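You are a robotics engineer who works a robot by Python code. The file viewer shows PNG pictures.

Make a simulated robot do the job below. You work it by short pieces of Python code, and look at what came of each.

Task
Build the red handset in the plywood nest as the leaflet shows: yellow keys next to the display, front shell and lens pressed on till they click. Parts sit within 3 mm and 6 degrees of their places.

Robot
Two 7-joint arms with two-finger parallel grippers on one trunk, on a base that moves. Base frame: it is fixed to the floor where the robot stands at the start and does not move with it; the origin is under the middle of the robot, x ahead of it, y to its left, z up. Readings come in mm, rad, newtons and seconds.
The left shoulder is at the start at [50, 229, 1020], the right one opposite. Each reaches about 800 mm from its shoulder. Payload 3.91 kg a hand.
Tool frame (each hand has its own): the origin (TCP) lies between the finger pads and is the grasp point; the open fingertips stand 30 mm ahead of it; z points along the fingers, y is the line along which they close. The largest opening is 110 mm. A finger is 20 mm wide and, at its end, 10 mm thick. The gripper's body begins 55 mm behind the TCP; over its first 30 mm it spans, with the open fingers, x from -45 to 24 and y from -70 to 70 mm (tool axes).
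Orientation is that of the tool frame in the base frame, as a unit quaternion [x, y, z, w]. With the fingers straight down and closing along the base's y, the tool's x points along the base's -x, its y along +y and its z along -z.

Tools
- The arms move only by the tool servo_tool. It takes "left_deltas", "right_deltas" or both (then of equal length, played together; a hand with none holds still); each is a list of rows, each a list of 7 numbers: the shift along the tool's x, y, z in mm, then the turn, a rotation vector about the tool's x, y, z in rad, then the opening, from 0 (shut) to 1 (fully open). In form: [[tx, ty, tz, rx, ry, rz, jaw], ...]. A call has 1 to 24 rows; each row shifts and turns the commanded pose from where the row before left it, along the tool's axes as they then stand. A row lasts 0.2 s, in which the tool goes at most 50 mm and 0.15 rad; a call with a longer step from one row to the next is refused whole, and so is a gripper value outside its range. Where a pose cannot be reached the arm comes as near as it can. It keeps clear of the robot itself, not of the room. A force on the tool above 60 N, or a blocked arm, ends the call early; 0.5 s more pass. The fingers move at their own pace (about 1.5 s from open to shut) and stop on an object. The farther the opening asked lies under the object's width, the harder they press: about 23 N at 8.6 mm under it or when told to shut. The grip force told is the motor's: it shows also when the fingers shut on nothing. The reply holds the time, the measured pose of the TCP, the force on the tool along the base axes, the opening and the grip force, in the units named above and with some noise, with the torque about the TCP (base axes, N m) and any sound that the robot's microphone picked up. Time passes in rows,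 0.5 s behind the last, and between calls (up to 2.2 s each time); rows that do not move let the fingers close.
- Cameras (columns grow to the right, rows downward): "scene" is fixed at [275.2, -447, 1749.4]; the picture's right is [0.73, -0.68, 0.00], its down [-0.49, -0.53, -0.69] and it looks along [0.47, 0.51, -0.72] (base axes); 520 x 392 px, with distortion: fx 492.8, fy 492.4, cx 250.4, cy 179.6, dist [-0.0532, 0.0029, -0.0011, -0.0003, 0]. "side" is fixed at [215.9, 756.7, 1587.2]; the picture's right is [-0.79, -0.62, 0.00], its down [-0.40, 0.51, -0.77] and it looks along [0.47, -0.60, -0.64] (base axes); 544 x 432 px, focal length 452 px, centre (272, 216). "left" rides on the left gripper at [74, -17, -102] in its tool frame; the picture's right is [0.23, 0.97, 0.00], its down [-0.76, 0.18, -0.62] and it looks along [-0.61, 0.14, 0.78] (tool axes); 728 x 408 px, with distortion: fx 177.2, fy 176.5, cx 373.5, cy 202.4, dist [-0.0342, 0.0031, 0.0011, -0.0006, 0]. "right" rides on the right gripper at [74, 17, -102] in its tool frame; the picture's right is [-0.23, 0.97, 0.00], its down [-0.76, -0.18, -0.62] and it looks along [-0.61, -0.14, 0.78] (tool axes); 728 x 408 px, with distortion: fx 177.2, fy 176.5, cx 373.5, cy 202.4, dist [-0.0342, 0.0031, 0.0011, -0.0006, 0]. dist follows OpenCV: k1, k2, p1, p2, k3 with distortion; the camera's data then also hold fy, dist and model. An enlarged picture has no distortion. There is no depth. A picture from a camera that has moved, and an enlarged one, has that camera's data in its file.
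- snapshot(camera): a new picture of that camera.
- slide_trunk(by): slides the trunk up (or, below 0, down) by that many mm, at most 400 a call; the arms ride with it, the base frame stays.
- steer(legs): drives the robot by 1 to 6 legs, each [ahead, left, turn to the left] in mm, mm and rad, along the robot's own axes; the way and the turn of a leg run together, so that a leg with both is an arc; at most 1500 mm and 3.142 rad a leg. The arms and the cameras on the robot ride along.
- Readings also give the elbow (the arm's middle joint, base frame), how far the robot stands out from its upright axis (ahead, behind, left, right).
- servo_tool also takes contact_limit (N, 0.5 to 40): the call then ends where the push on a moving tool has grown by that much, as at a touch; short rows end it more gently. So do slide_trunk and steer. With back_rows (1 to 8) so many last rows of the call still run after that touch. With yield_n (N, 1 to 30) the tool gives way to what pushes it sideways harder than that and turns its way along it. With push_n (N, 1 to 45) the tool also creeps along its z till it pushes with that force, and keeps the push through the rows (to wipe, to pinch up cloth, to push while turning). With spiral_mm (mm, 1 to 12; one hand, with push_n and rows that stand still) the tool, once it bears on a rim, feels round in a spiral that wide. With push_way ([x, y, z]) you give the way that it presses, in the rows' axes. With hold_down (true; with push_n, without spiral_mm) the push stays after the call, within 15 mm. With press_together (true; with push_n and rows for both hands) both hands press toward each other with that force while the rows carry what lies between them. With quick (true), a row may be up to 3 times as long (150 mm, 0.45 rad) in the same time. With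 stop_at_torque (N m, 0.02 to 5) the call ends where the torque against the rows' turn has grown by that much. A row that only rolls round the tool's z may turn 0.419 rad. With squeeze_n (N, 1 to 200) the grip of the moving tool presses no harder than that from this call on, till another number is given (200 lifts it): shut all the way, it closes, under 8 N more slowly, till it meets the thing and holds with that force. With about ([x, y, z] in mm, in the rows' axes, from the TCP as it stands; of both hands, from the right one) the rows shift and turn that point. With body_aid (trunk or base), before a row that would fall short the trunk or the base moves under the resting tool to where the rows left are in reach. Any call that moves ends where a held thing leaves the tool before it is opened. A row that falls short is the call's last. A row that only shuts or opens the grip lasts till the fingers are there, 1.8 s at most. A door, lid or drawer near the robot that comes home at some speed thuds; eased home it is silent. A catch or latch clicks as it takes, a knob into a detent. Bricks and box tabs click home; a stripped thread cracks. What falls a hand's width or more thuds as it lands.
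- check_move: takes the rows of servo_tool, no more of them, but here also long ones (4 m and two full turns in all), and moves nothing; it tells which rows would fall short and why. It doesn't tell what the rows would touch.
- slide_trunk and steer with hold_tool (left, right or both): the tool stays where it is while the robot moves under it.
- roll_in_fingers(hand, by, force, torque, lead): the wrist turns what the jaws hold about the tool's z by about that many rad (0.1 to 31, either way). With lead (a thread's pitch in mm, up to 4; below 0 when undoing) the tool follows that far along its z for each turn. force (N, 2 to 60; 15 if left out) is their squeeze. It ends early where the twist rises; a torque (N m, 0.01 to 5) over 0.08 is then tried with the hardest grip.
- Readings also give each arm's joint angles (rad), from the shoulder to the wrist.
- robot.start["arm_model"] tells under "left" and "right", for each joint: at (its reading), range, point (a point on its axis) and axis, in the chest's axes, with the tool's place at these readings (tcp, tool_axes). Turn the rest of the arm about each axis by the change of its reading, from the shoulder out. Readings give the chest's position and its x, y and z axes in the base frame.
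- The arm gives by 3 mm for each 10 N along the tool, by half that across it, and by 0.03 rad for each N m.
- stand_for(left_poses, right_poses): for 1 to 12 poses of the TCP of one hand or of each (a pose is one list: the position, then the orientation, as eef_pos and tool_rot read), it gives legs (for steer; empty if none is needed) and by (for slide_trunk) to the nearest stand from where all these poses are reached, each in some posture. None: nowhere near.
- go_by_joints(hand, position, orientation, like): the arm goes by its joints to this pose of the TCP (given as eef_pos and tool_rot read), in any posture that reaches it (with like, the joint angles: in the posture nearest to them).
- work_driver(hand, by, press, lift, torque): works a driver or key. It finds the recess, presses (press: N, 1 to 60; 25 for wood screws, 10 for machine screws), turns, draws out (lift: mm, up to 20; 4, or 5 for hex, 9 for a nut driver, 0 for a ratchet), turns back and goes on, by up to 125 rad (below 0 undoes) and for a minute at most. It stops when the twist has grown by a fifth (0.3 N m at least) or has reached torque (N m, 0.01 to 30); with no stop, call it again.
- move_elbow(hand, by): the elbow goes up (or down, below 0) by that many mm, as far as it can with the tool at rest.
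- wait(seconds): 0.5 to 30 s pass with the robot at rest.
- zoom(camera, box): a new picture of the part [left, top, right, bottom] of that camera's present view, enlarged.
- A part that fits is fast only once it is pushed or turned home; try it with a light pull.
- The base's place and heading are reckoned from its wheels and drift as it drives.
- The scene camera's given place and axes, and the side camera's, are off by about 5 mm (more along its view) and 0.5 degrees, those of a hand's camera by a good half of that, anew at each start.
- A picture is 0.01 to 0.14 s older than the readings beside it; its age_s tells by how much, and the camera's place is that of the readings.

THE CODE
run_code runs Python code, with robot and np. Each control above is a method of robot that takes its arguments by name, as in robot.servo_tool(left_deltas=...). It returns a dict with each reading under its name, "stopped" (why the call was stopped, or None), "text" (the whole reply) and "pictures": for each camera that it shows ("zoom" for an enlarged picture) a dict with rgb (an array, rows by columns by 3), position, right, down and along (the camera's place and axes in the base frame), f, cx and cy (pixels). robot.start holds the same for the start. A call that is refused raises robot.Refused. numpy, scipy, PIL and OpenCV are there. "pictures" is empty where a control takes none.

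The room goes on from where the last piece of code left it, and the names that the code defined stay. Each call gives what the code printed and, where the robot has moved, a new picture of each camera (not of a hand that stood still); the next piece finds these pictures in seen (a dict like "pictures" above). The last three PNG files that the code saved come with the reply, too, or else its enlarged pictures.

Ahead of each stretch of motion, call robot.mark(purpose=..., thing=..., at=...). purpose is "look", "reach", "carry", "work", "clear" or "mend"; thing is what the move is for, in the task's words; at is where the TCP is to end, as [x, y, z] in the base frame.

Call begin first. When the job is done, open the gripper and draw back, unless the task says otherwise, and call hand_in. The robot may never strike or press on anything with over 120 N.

Request:
begin()

```text
The code runs in /workdir/runs/start0.
time_s: 0.0
left_eef_pos: [379.8, 172.4, 1144.7]
left_tool_rot: [0.0, 1.0, 0.0, 0.0]
left_ft_force: [0.3, 0.4, 0.6]
left_torque: [0.02, 0.03, -0.01]
left_grip_width: 110.4
left_finger_force: 0.0
left_joint angles: [2.316, 0.648, -1.545, 1.574, -0.929, 2.011, -2.058]
left_elbow: [239.8, 399.0, 1197.3]
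right_eef_pos: [388.1, -156.0, 1189.7]
right_tool_rot: [0.0, 1.0, 0.0, -0.001]
right_ft_force: [0.0, 0.0, -0.4]
right_torque: [-0.02, 0.01, -0.03]
right_grip_width: 110.2
right_finger_force: 0.0
right_joint angles: [2.484, 0.52, -1.723, 1.374, -0.822, 2.011, -2.176]
right_elbow: [222.2, -367.4, 1237.4]
trunk travel left (down, up): [-240.0, 263.0]
robot x, y, heading: [-2.6, 2.0, -0.001]
stands out: [434.0, 295.0, 463.0, 433.0]
chest position: [1.0, 1.0, 1020.6]
chest axes: [[1.0, 0.0, 0.0], [0.0, 1.0, 0.0], [0.0, 0.0, 1.0]]
at 0 s; pictures: scene, right, left, side
```

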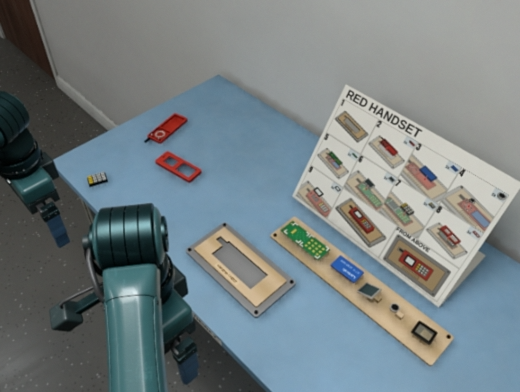

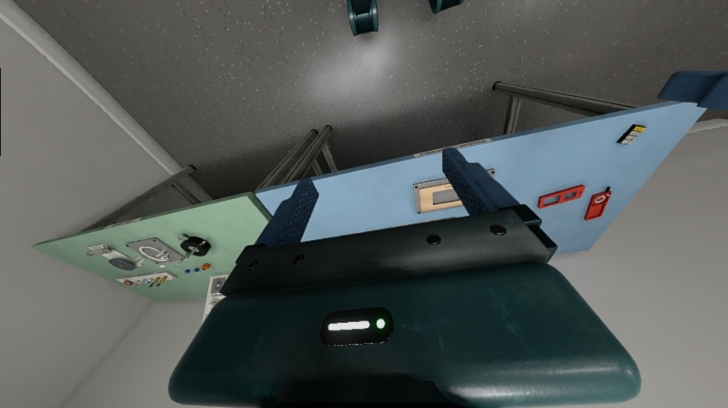

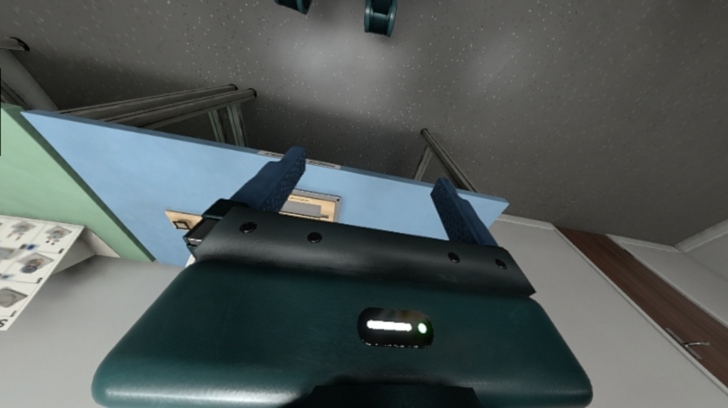

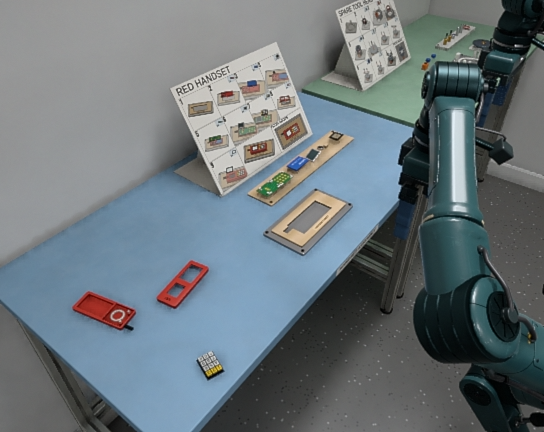

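```python
from PIL import Image
import cv2
def save(p,name):
    Image.fromarray(np.asarray(p['rgb']).astype(np.uint8)).save(name)
def Z(cam,box,name=None):
    r=robot.zoom(camera=cam,box=box)
    p=r['pictures']['zoom']
    if name: save(p,name)
    return p
p=Z('scene',[285,75,520,315],'a.png')
print({k:(v if k!='rgb' else v.shape) for k,v in p.items()})
print(robot.start.keys())
print(robot.start['arm_model'])
```

```text
{'position': array([ 275.2, -447. , 1749.4]), 'right': array([ 0.7305, -0.683 ,  0.    ]), 'down': array([-0.4928, -0.527 , -0.6924]), 'along': array([ 0.4729,  0.5058, -0.7215]), 'f': 787.5, 'cx': 51.0, 'cy': 169.9, 'age_s': 0.033, 'rgb': (392, 520, 3)}
dict_keys(['stopped', 'text', 'time_s', 'left_eef_pos', 'left_tool_rot', 'left_ft_force', 'left_torque', 'left_grip_width', 'left_finger_force', 'left_joint angles', 'left_elbow', 'right_eef_pos', 'right_tool_rot', 'right_ft_force', 'right_torque', 'right_grip_width', 'right_finger_force', 'right_joint angles', 'right_elbow', 'trunk travel left (down, up)', 'robot x, y, heading', 'stands out', 'chest position', 'chest axes', 'pictures', 'arm_model'])
{'left': {'at': [2.31588, 0.64682, -1.54479, 1.57376, -0.92921, 2.00992, -2.05809], 'range': [[-1.15192, 2.96706], [-0.40143, 2.56563], [-2.56563, 2.56563], [0.03491, 2.51327], [-2.86234, 2.86234], [-2.00713, 2.00713], [-3.00197, 3.00197]], 'point': [[50.0, 164.6, 0.0], [50.0, 229.0, 0.0], [104.6, 285.0, 50.3], [240.4, 399.9, 176.3], [292.8, 335.1, 228.0], [379.1, 172.0, 314.9], [379.2, 172.0, 259.9]], 'axis': [[0.0, -1.0, 0.0], [-0.678, 0.0, 0.7351], [-0.5866, -0.6026, -0.5411], [0.6893, -0.0208, -0.7242], [-0.4234, 0.7995, -0.426], [0.8835, 0.4685, 0.0012], [-0.0014, 0.0003, 1.0]], 'slides': [False, False, False, False, False, False, False], 'tcp': [379.4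, 172.0, 124.9], 'tool_axes': [[-1.0, -0.0003, -0.0014], [-0.0003, 1.0, -0.0003], [0.0014, -0.0003, -1.0]]}, 'right': {'at': [2.4843, 0.51976, -1.72281, 1.37323, -0.82292, 2.00992, -2.17712], 'range': [[-1.15192, 2.96706], [-0.40143, 2.56563], [-2.56563, 2.56563], [0.03491, 2.51327], [-2.86234, 2.86234], [-2.00713, 2.00713], [-3.00197, 3.00197]], 'point': [[50.0, -164.6, 0.0], [50.0, -229.0, 0.0], [99.3, -275.2, 63.9], [222.8, -365.8, 218.9], [281.1, -307.5, 272.1], [386.3, -155.8, 358.8], [386.3, -155.8, 303.8]], 'axis': [[0.0, -1.0, 0.0], [0.7916, 0.0, -0.611], [0.5304, -0.4966, 0.6871], [-0.7365, 0.1314, 0.6635], [0.5157, 0.7438, 0.4252], [-0.8218, 0.5698, -0.0001], [0.0001, 0.0, -1.0]], 'slides': [False, False, False, False, False, False, False], 'tcp': [386.3, -155.8, 168.8], 'tool_axes': [[-1.0, -0.0001, -0.0001], [-0.0001, 1.0, 0.0], [0.0001, 0.0, -1.0]]}}
at 0 s; pictures: a.png
```

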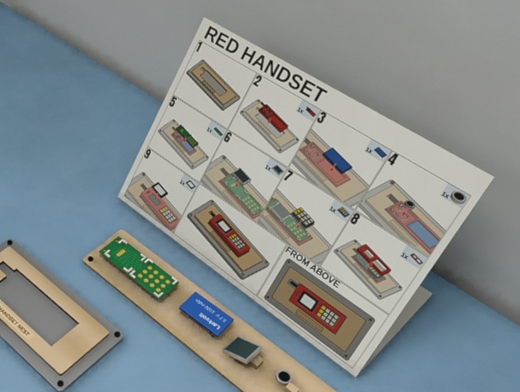

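```python
def up(p,s=2):
    return cv2.resize(np.asarray(p['rgb']).astype(np.uint8),None,fx=s,fy=s,interpolation=cv2.INTER_CUBIC)
def ZS(cam,box,name,s=2):
    p=Z(cam,box); Image.fromarray(up(p,s)).save(name); return p
ZS('scene',[325,95,415,170],'a.png')
ZS('scene',[395,135,505,225],'b.png')
ZS('scene',[300,135,390,210],'c.png')
```

```text
at 0 s; pictures: a.png, b.png, c.png
```

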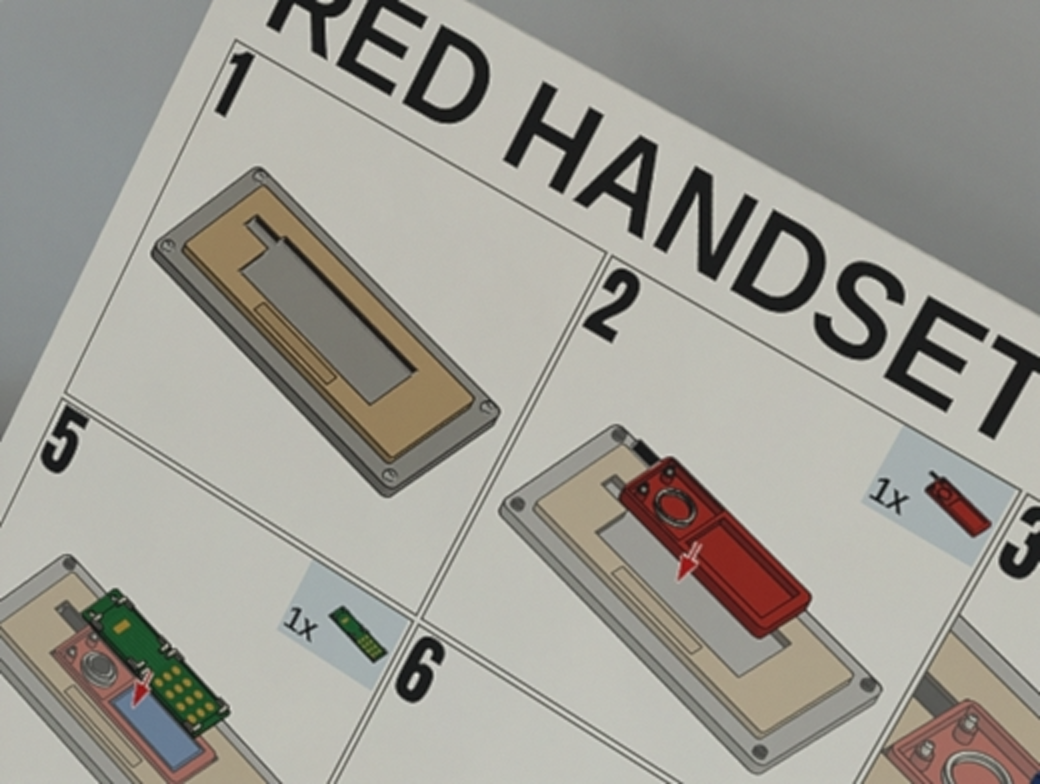

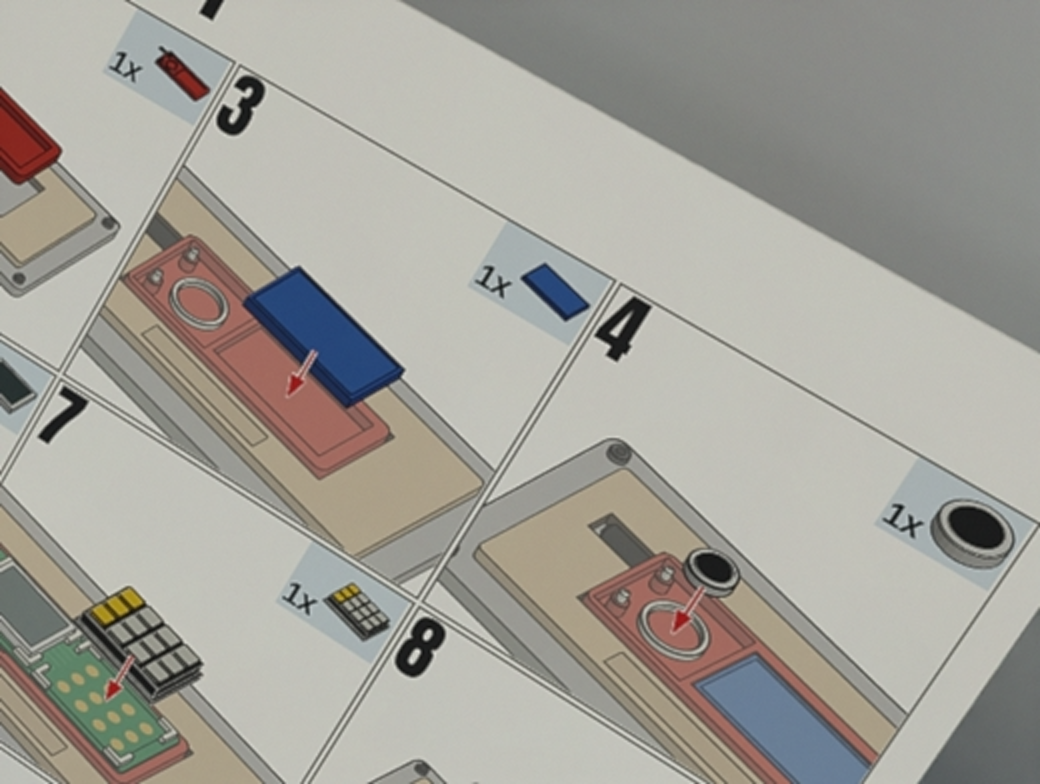

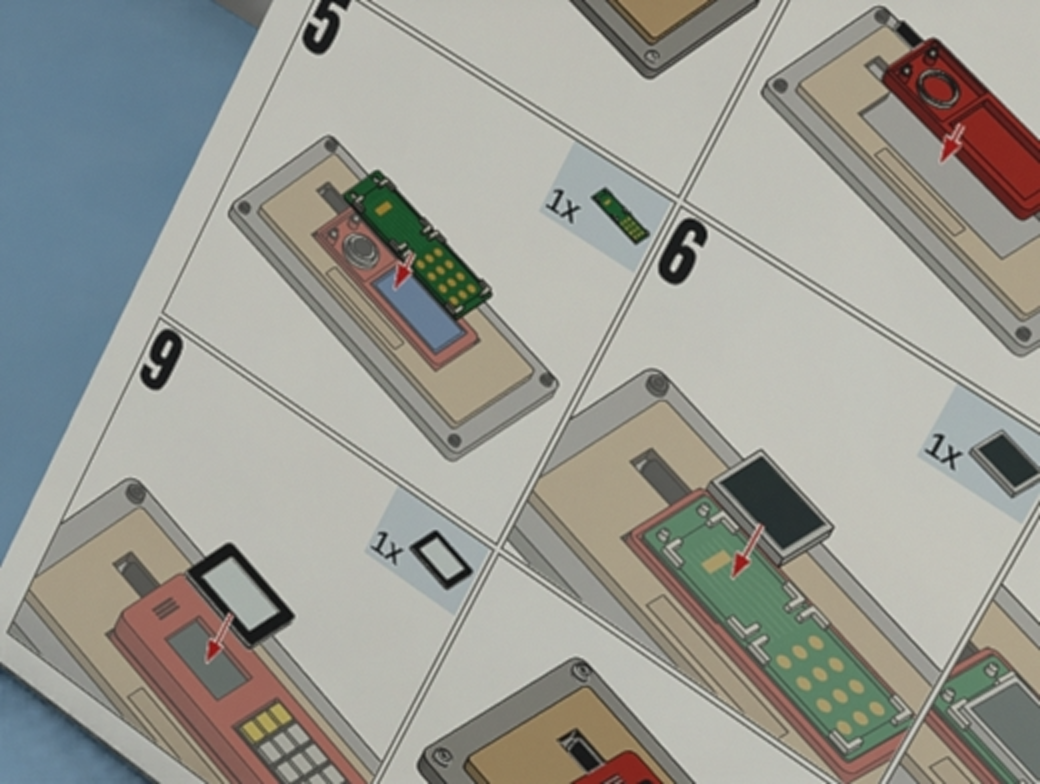

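```python
ZS('scene',[340,160,430,232],'a.png')
ZS('scene',[400,195,490,265],'b.png')
ZS('scene',[375,225,465,300],'c.png')
```

```text
at 0 s; pictures: a.png, b.png, c.png
```

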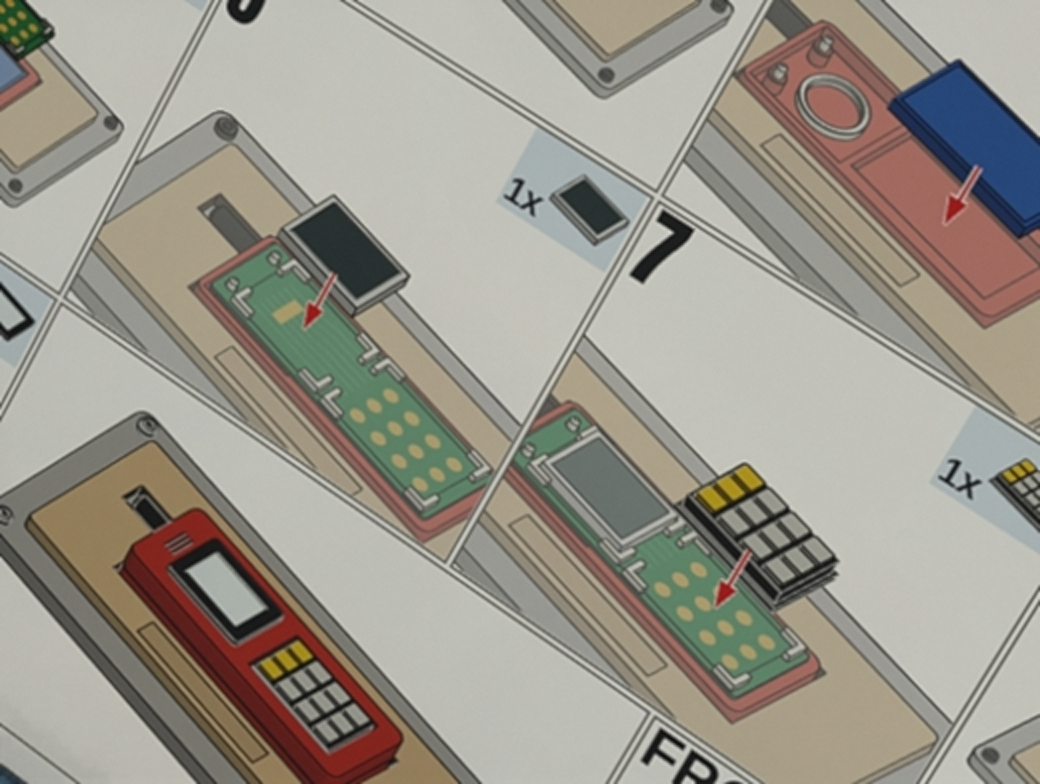

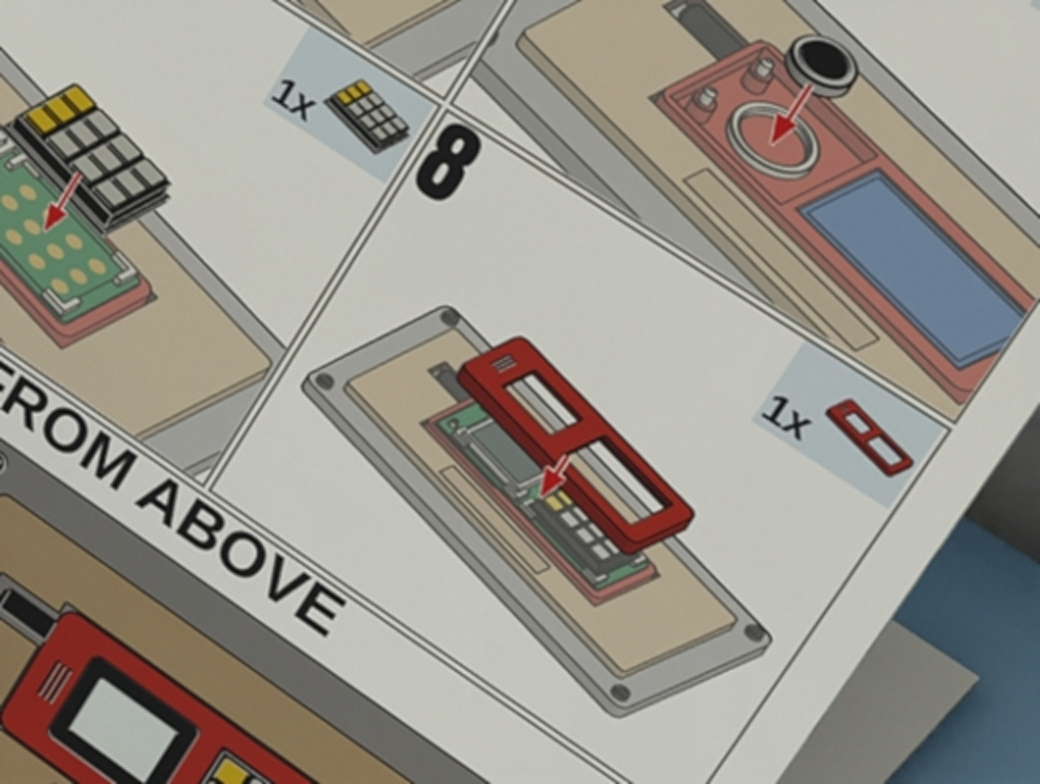

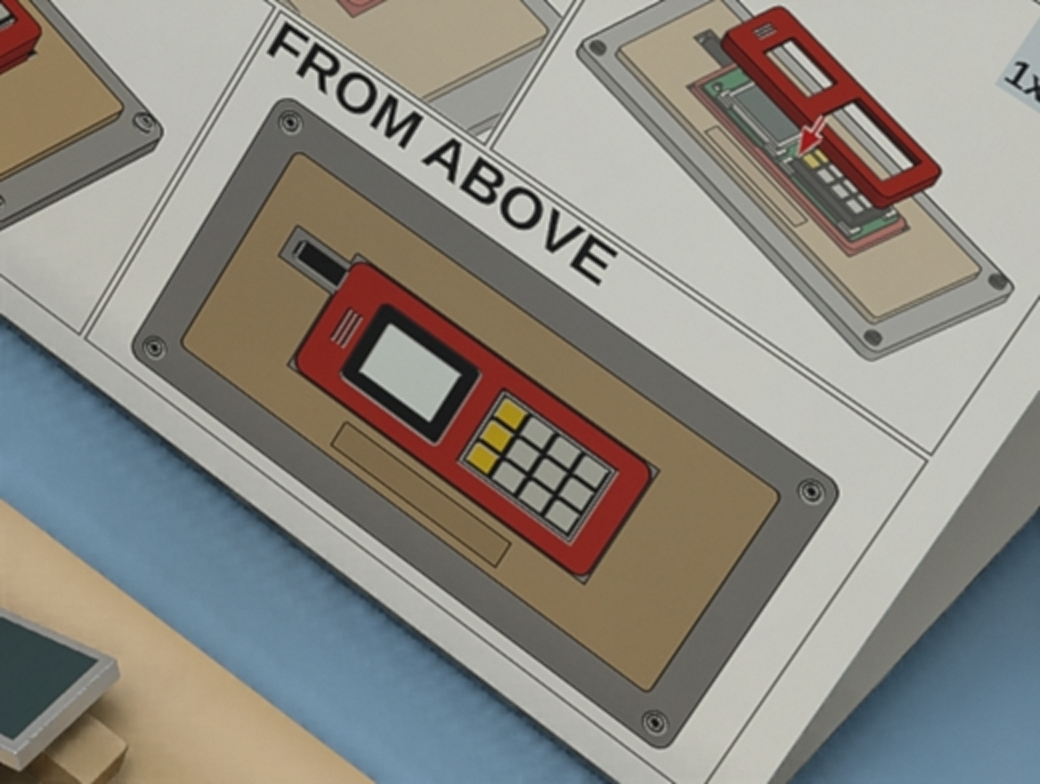

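```python
P={}
P['s_nest']=ZS('scene',[180,215,300,320],'a.png')
P['s_board']=ZS('scene',[265,205,375,290],'b.png')
P['s_small']=ZS('scene',[350,275,460,368],'c.png')
```

```text
at 0 s; pictures: a.png, b.png, c.png
```

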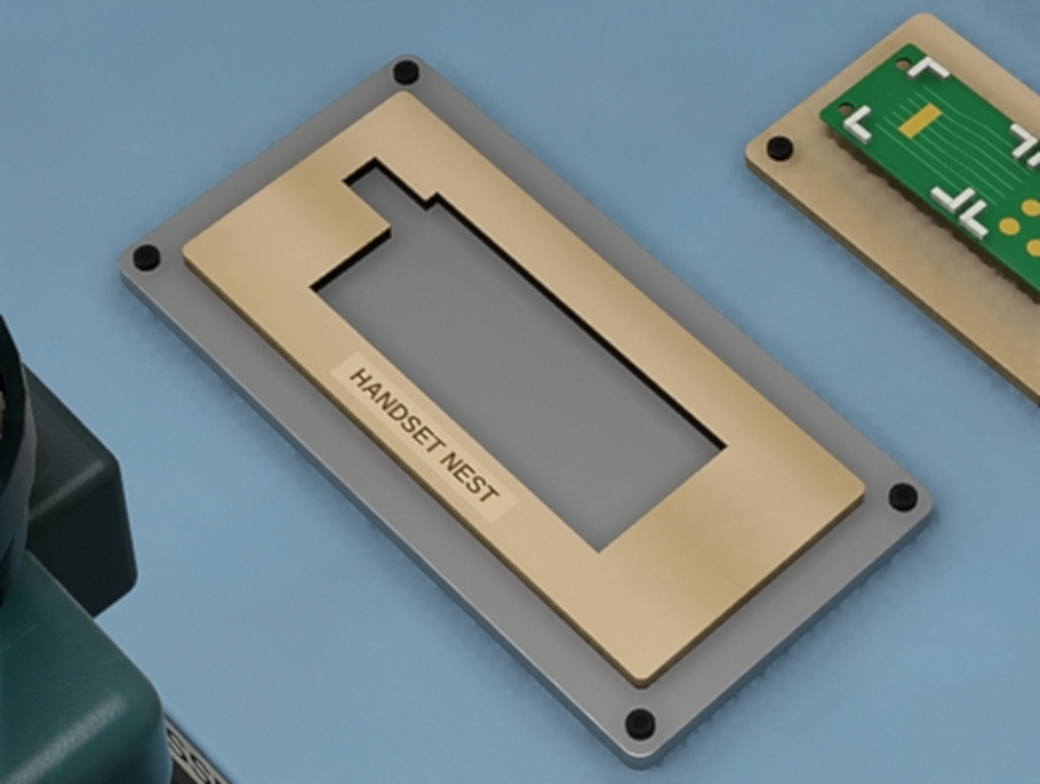

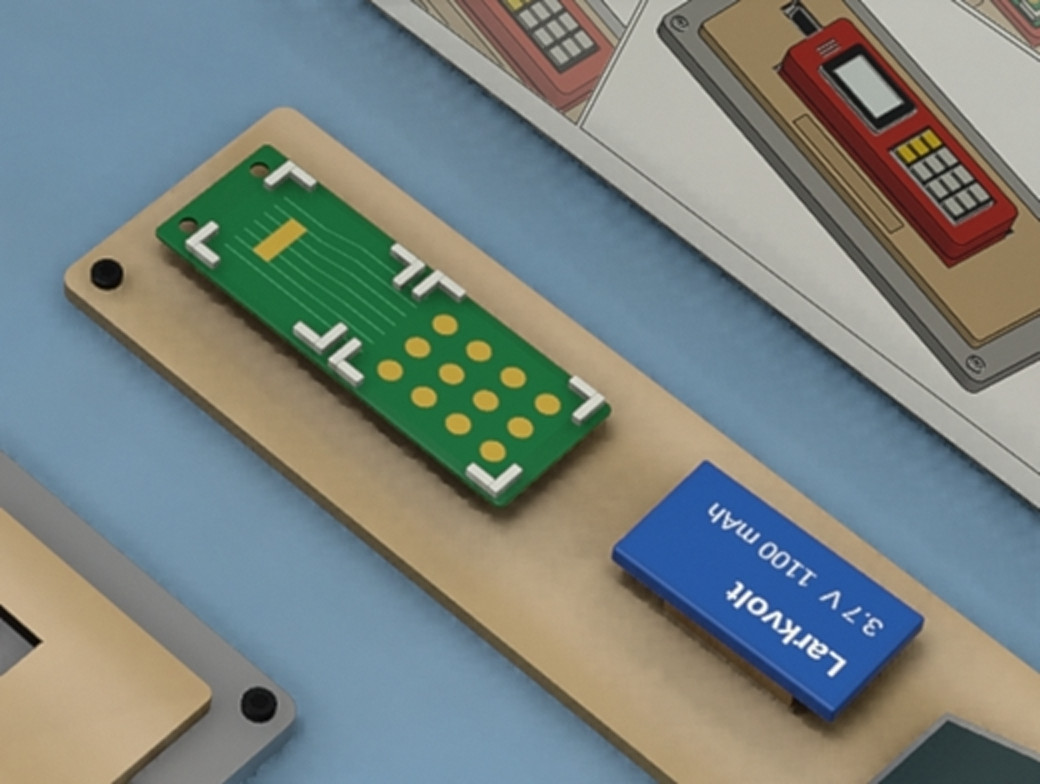

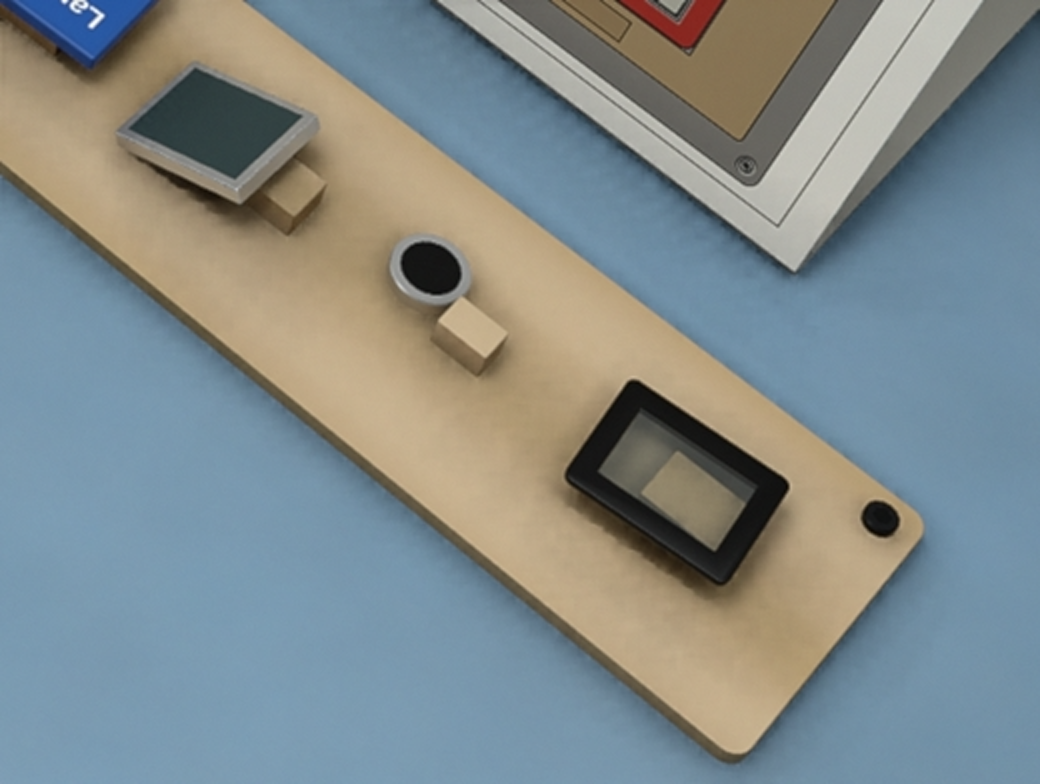

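```python
P['s_back']=ZS('scene',[130,100,200,153],'a.png')
P['s_front']=ZS('scene',[145,140,215,193],'b.png')
P['s_key']=ZS('scene',[70,160,130,205],'c.png')
```

```text
at 0 s; pictures: a.png, b.png, c.png
```

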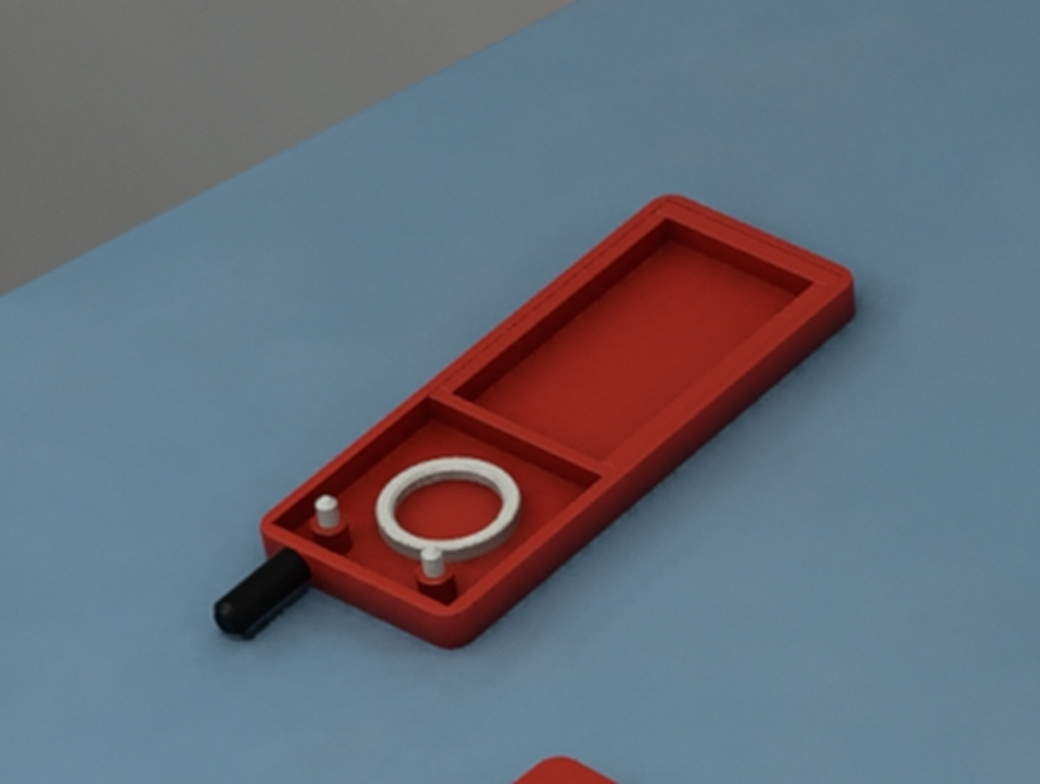

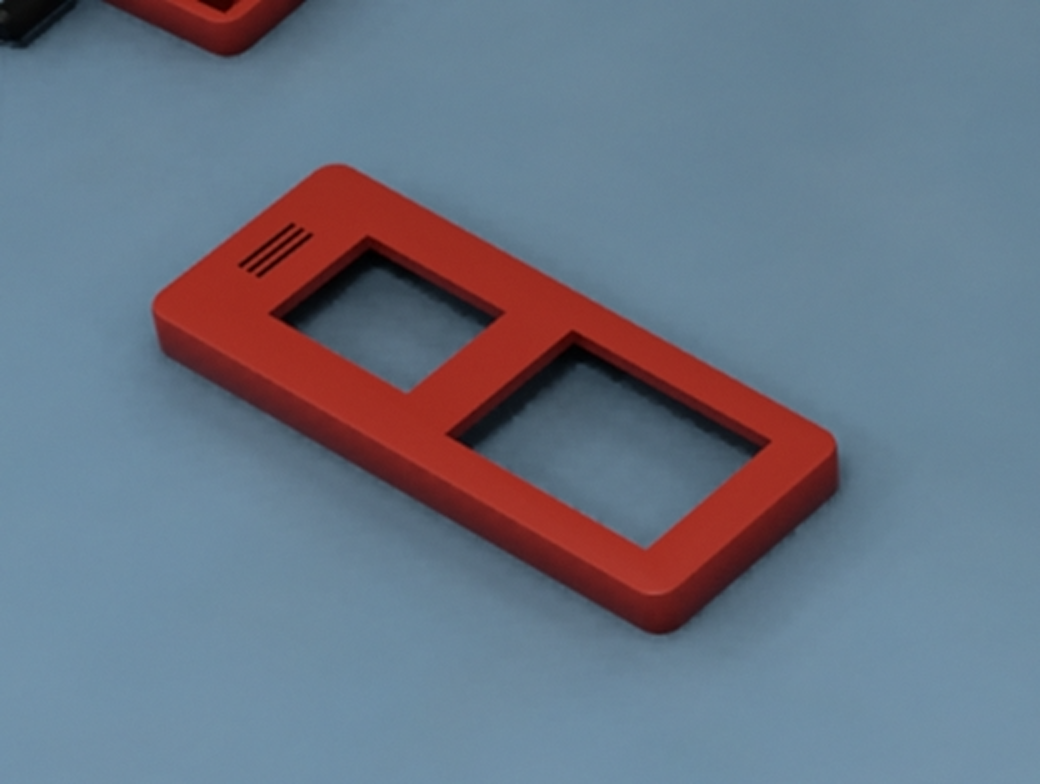

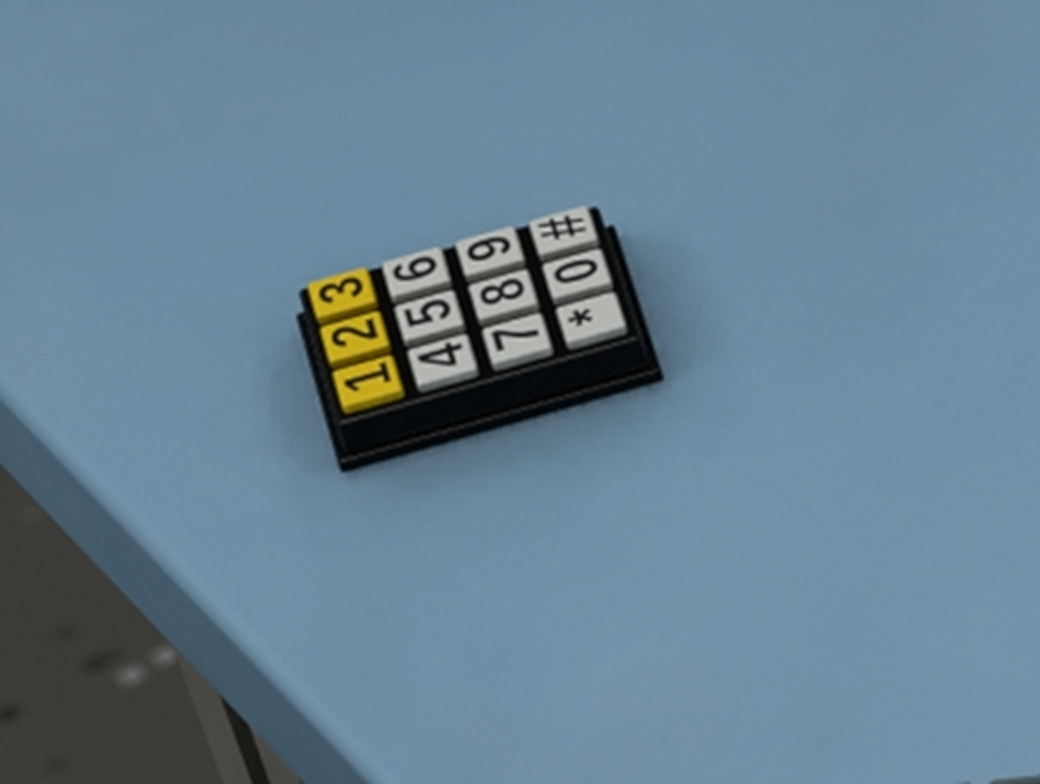

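```python
P['d_back']=ZS('side',[62,278,146,344],'a.png')
P['d_front']=ZS('side',[144,252,224,316],'b.png')
P['d_key']=ZS('side',[178,340,242,390],'c.png')
```

```text
at 0 s; pictures: a.png, b.png, c.png
```

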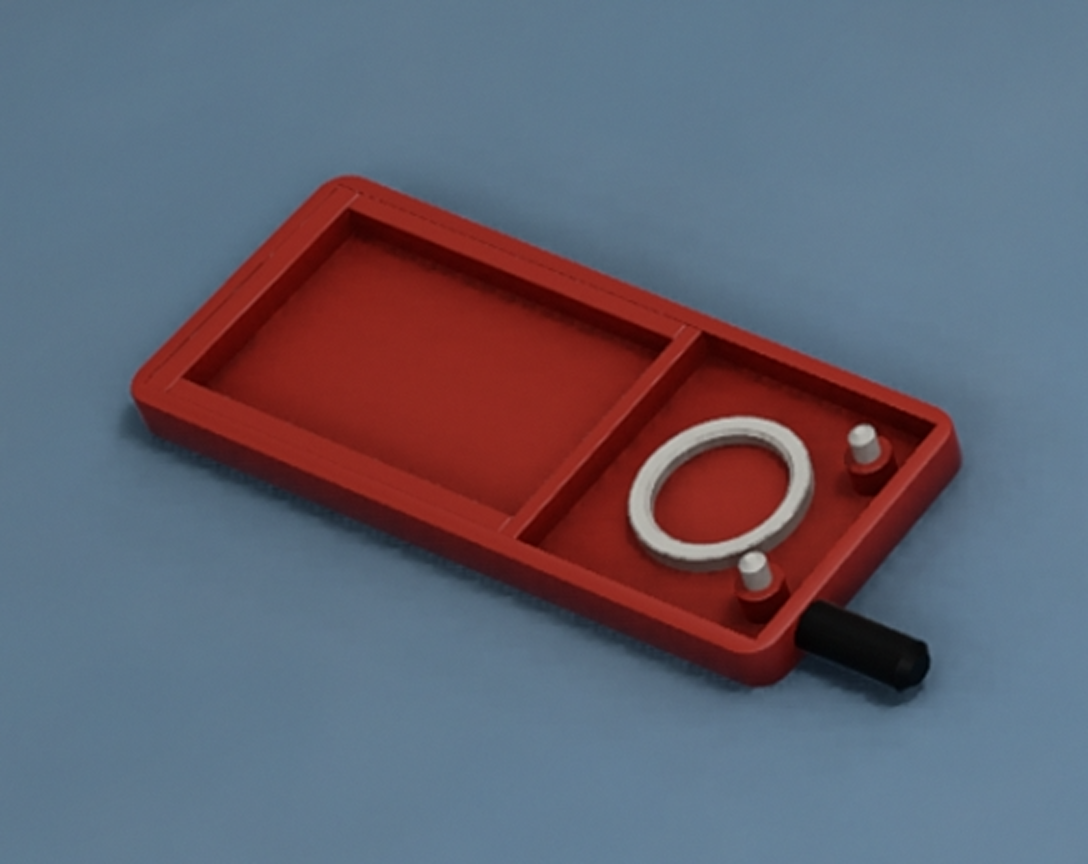

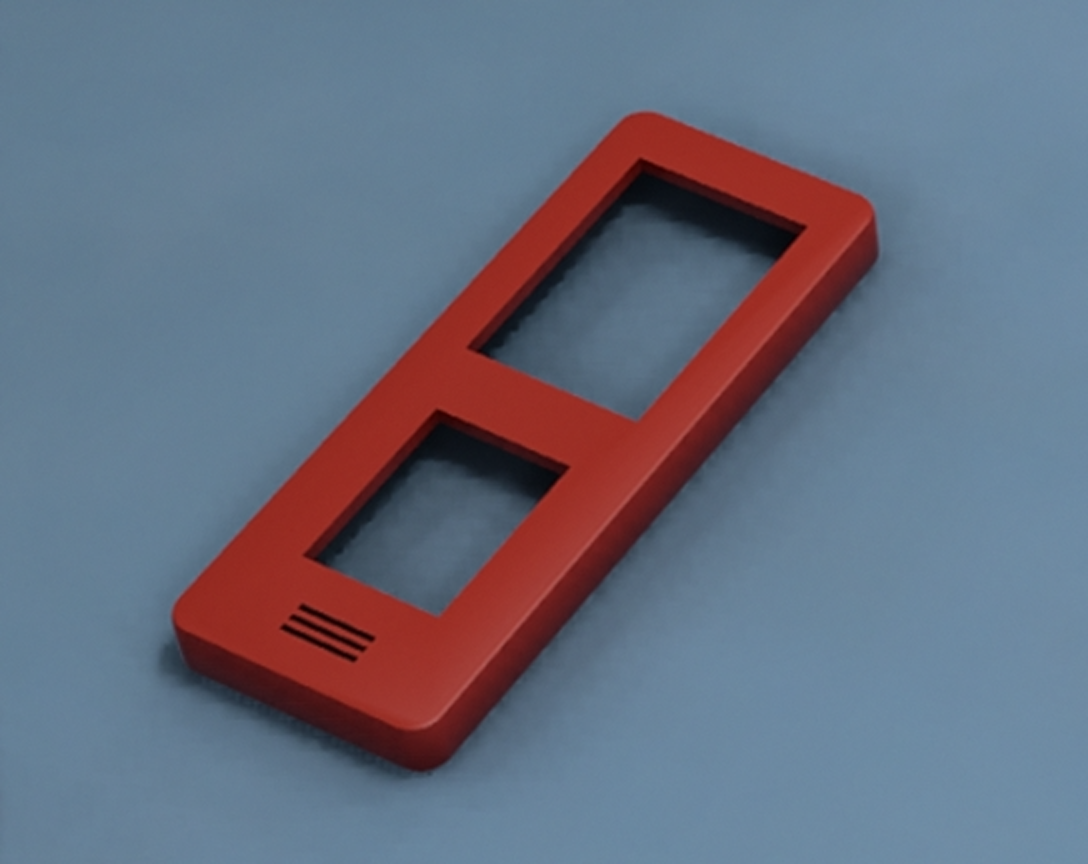

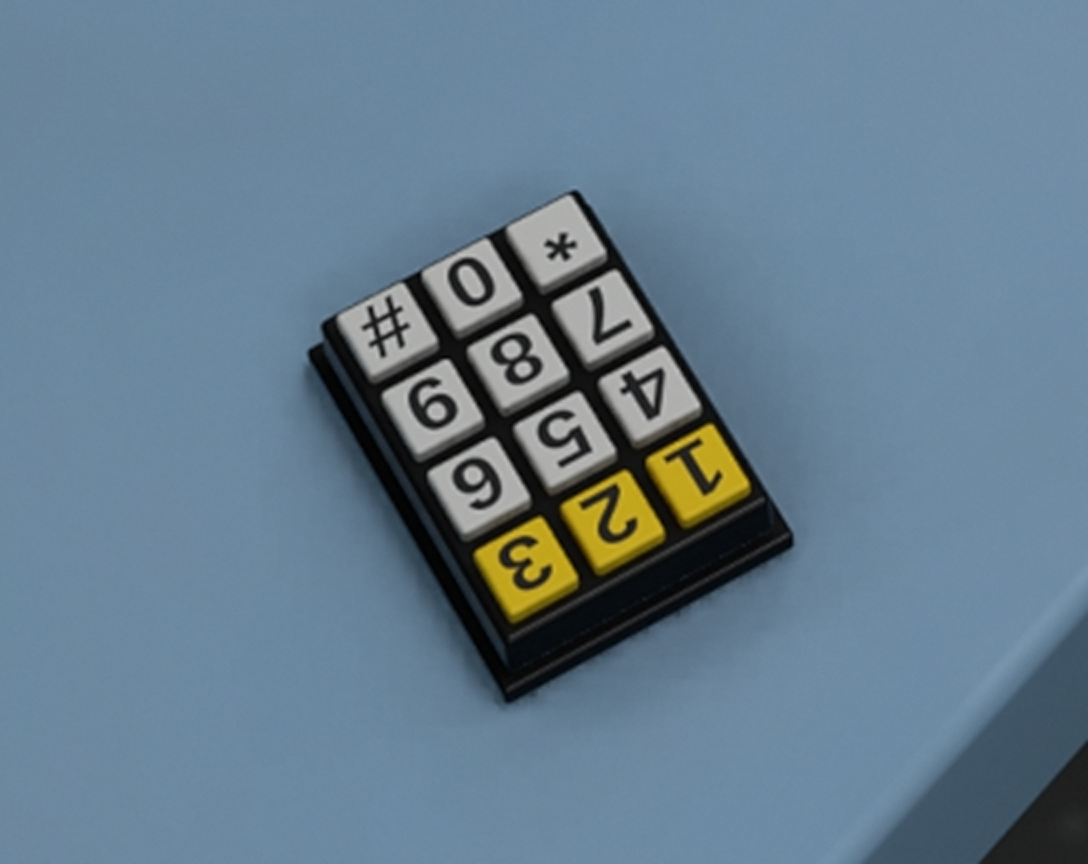

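```python
P['d_nest']=ZS('side',[258,180,358,260],'a.png')
P['d_board']=ZS('side',[244,148,320,208],'b.png')
P['d_small']=ZS('side',[292,120,360,174],'c.png')
```

```text
at 0 s; pictures: a.png, b.png, c.png
```

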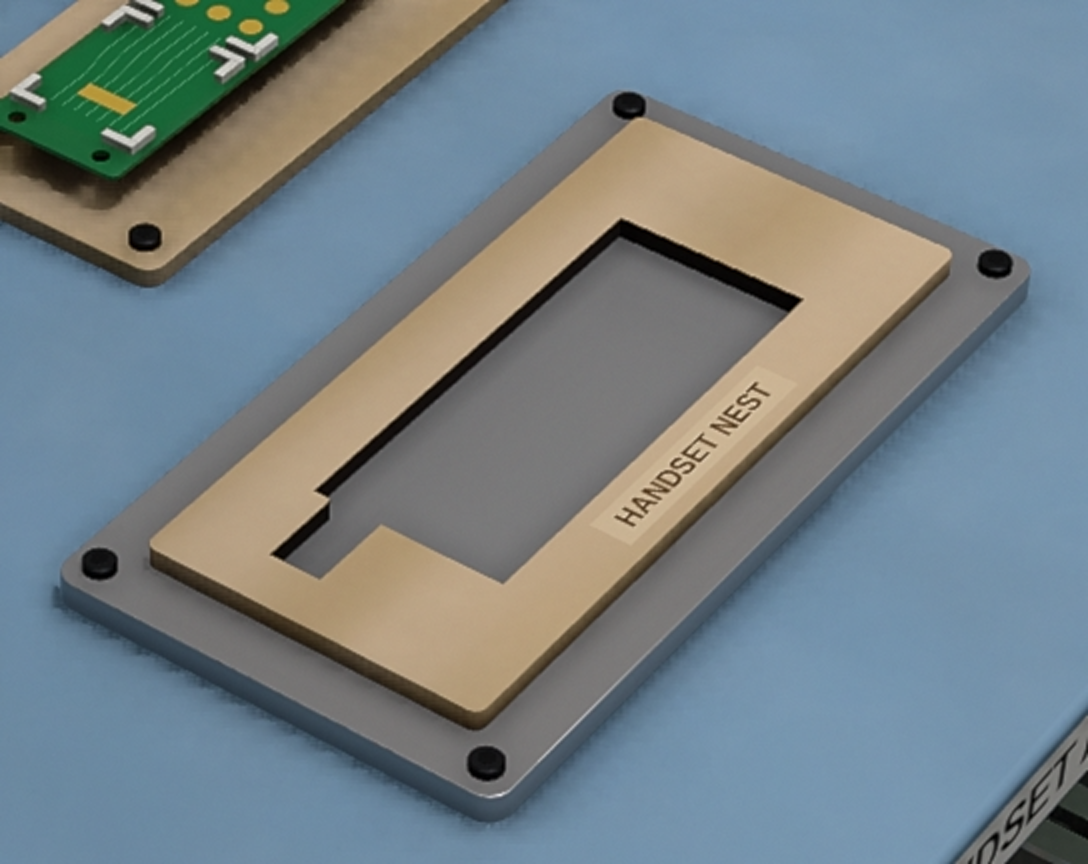

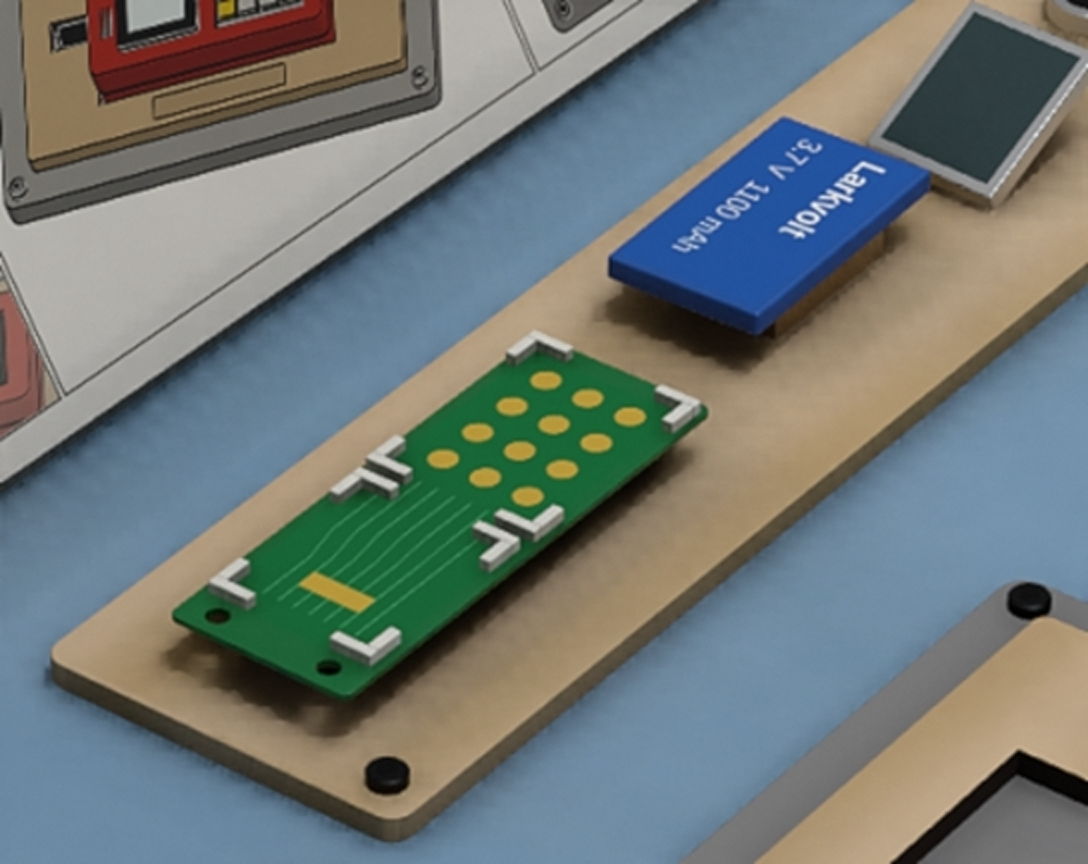

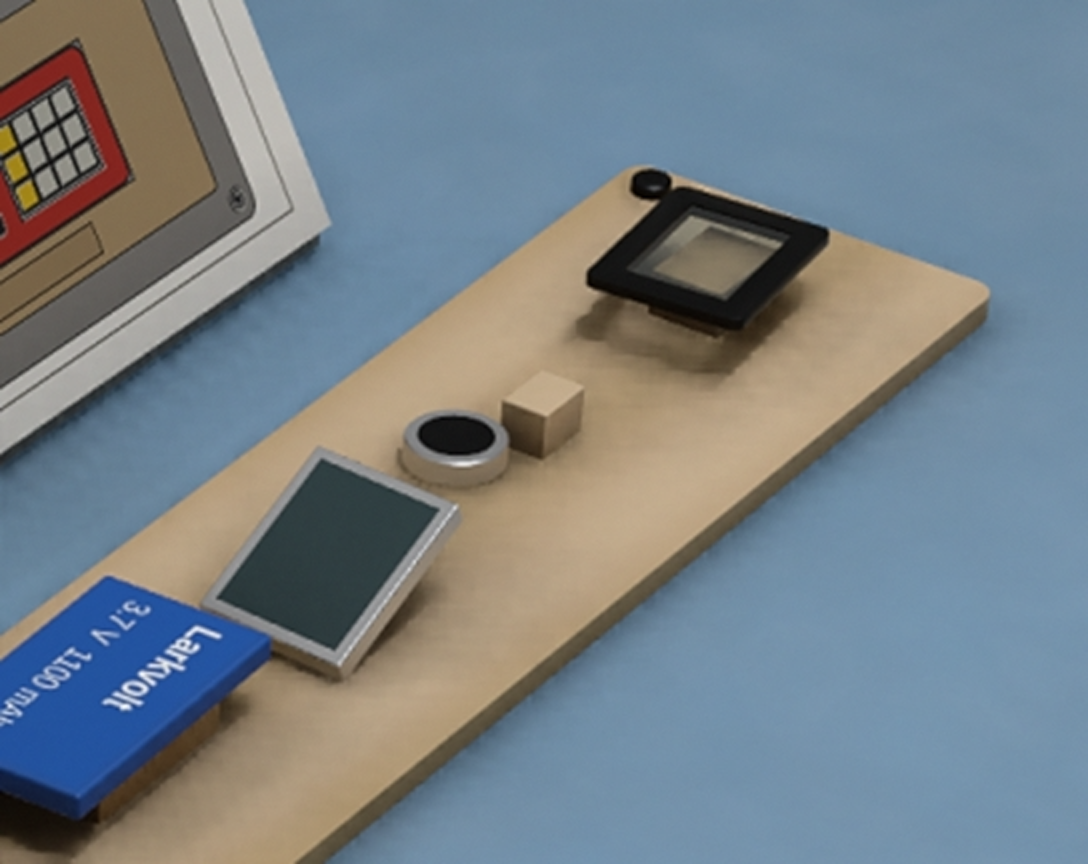

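```python
from scipy.spatial.transform import Rotation as Rot
from scipy.optimize import least_squares
np.set_printoptions(precision=2,suppress=True,linewidth=150)
def camR(p): return np.array([p['right'],p['down'],p['along']],float).T
def ray(p,u,v,s=2):
    d=camR(p)@np.array([((u+.5)/s-p['cx'])/p['f'],((v+.5)/s-p['cy'])/p['f'],1.]); return np.array(p['position'],float),d/np.linalg.norm(d)
def tri(rays):
    A=np.zeros((3,3));b=np.zeros(3)
    for o,d in rays:
        M=np.eye(3)-np.outer(d,d);A+=M;b+=M@o
    X=np.linalg.solve(A,b)
    return X,[np.linalg.norm(np.cross(X-o,d)) for o,d in rays]
C={
'nA':[('s_nest',437,192),('d_nest',314,492)],
'nB':[('s_nest',309,288),('d_nest',502,583)],
'nC':[('s_nest',598,552),('d_nest',804,299)],
'nD':[('s_nest',728,446),('d_nest',621,218)],
'na1':[('s_nest',375,157),('d_nest',269,555)],
'na2':[('s_nest',342,181),('d_nest',320,578)],
'bk1':[('s_back',667,218),('d_back',183,378)],
'bk2':[('s_back',813,284),('d_back',349,208)],
'bk3':[('s_back',273,522),('d_back',754,638)],
'bk4':[('s_back',448,605),('d_back',938,424)],
'pin1':[('s_back',326,499),('d_back',753,559)],
'pin2':[('s_back',431,551),('d_back',863,432)],
'f1':[('s_front',367,235),('d_front',303,556)],
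'f2':[('s_front',270,314),('d_front',440,617)],
'f3':[('s_front',505,313),('d_front',436,408)],
'f4':[('s_front',408,394),('d_front',571,466)],
'f5':[('s_front',573,330),('d_front',467,348)],
'f6':[('s_front',446,435),('d_front',638,422)],
'f7':[('s_front',772,442),('d_front',640,158)],
'f8':[('s_front',647,550),('d_front',807,227)],
'k1':[('s_key',367,378),('d_key',697,468)],
'k3':[('s_key',341,289),('d_key',526,562)],
'k#':[('s_key',562,227),('d_key',386,326)],
'k*':[('s_key',580,318),('d_key',560,247)],
'h1':[('s_board',259,170),('d_board',217,615)],
'h2':[('s_board',187,225),('d_board',329,667)],
'p1':[('s_board',445,324),('d_board',443,459)],
'p3':[('s_board',390,370),('d_board',527,496)],
'p10':[('s_board',547,404),('d_board',546,381)],
'p12':[('s_board',492,451),('d_board',630,416)],
'bt1':[('s_board',706,460),('d_board',609,257)],
'bt2':[('s_board',612,549),('d_board',757,319)],
'bt3':[('s_board',831,710),('d_board',930,173)],
'bt4':[('s_board',923,619),('d_board',785,116)],
'ds1':[('s_small',195,62),('d_small',200,605)],
'ds2':[('s_small',117,131),('d_small',339,665)],
'ds3':[('s_small',239,191),('d_small',459,505)],
'ds4':[('s_small',319,116),('d_small',321,448)],
'sp':[('s_small',431,267),('d_small',456,434)],
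'l1':[('s_small',640,409),('d_small',626,268)],
'l2':[('s_small',597,470),('d_small',725,300)],
'l3':[('s_small',716,551),('d_small',789,235)],
'l4':[('s_small',758,487),('d_small',693,205)],
}
X0={}
for k,obs in C.items():
    X,e=tri([ray(P[n],u,v) for n,u,v in obs]);X0[k]=X;print(k,X,np.round(e[0],2))
for c in ['left','right','scene','side']:
    print(c,{k:v for k,v in robot.start['pictures'][c].items() if k!='rgb'})
```

```text
nA [700.09  75.89 852.97] 3.59
nB [648.53  74.97 853.39] 3.54
nC [649.01 -50.42 855.1 ] 3.16
nD [700.78 -50.04 854.42] 3.58
na1 [695.23  99.14 852.72] 3.73
na2 [681.47  98.66 853.26] 3.58
bk1 [895.79 538.33 840.99] 5.53
bk2 [904.18 501.44 841.63] 5.75
bk3 [783.61 513.69 841.92] 4.76
bk4 [793.42 470.53 842.84] 4.71
pin1 [791.6  506.42 847.44] 4.63
pin2 [797.58 480.61 847.53] 4.83
f1 [775.11 400.91 845.32] 4.56
f2 [749.68 395.92 845.2 ] 4.17
f3 [780.97 367.25 845.79] 4.76
f4 [755.47 362.26 845.72] 4.42
f5 [786.9  355.28 845.81] 4.51
f6 [753.94 349.22 845.8 ] 4.25
f7 [795.03 308.48 846.35] 4.69
f8 [762.26 302.37 846.31] 4.42
k1 [569.12 458.99 845.63] 2.93
k3 [575.9  478.21 845.39] 2.93
k# [607.39 467.25 845.38] 3.25
k* [599.19 448.53 845.56] 3.28
h1 [839.22  11.97 856.66] 4.67
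h2 [812.67  11.79 857.04] 4.42
p1 [836.62 -53.37 857.38] 4.25
p3 [816.36 -53.61 857.49] 4.26
p10 [836.67 -86.5  857.55] 4.28
p12 [816.32 -86.75 857.91] 4.26
bt1 [ 849.81 -124.72  861.19] 4.29
bt2 [ 814.13 -125.83  860.78] 4.15
bt3 [ 816.27 -189.04  862.07] 3.98
bt4 [ 851.62 -188.08  861.97] 4.36
ds1 [ 842.3  -204.71  850.85] 4.23
ds2 [ 810.79 -203.87  851.07] 3.84
ds3 [ 809.36 -239.77  868.37] 3.94
ds4 [ 841.   -240.53  868.41] 3.79
sp [ 836.33 -281.77  853.23] 4.11
l1 [ 835.49 -339.94  863.27] 4.29
l2 [ 814.26 -341.87  863.21] 3.88
l3 [ 817.99 -372.2   862.48] 4.07
l4 [ 838.98 -370.13  862.67] 4.14
left {'position': array([ 305.1,  154.9, 1247. ]), 'right': array([-0.23,  0.97, -0.  ]), 'down': array([0.76, 0.18, 0.62]), 'along': array([ 0.61,  0.14, -0.78]), 'f': 177.2, 'cx': 373.5, 'cy': 202.4, 'fy': 176.5, 'dist': array([-0.03,  0.  ,  0.  , -0.  ,  0.  ]), 'model': 'radial', 'age_s': 0.035}
right {'position': array([ 312.8, -138.3, 1291.4]), 'right': array([ 0.23,  0.97, -0.  ]), 'down': array([ 0.76, -0.18,  0.62]), 'along': array([ 0.61, -0.14, -0.78]), 'f': 177.2, 'cx': 373.5, 'cy': 202.4, 'fy': 176.5, 'dist': array([-0.03,  0.  ,  0.  , -0.  ,  0.  ]), 'model': 'radial', 'age_s': 0.034}
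scene {'position': array([ 275.2, -447. , 1749.4]), 'right': array([ 0.73, -0.68,  0.  ]), 'down': array([-0.49, -0.53, -0.69]), 'along': array([ 0.47,  0.51, -0.72]), 'f': 492.8, 'cx': 250.4, 'cy': 179.6, 'fy': 492.4, 'dist': array([-0.05,  0.  , -0.  , -0.  ,  0.  ]), 'model': 'radial', 'age_s': 0.033}
side {'position': array([ 215.9,  756.7, 1587.2]), 'right': array([-0.79, -0.62,  0.  ]), 'down': array([-0.4 ,  0.51, -0.77]), 'along': array([ 0.47, -0.6 , -0.64]), 'f': 451.7, 'cx': 272.0, 'cy': 216.0, 'age_s': 0.059}
at 0 s; pictures: none, as the robot has not moved
```

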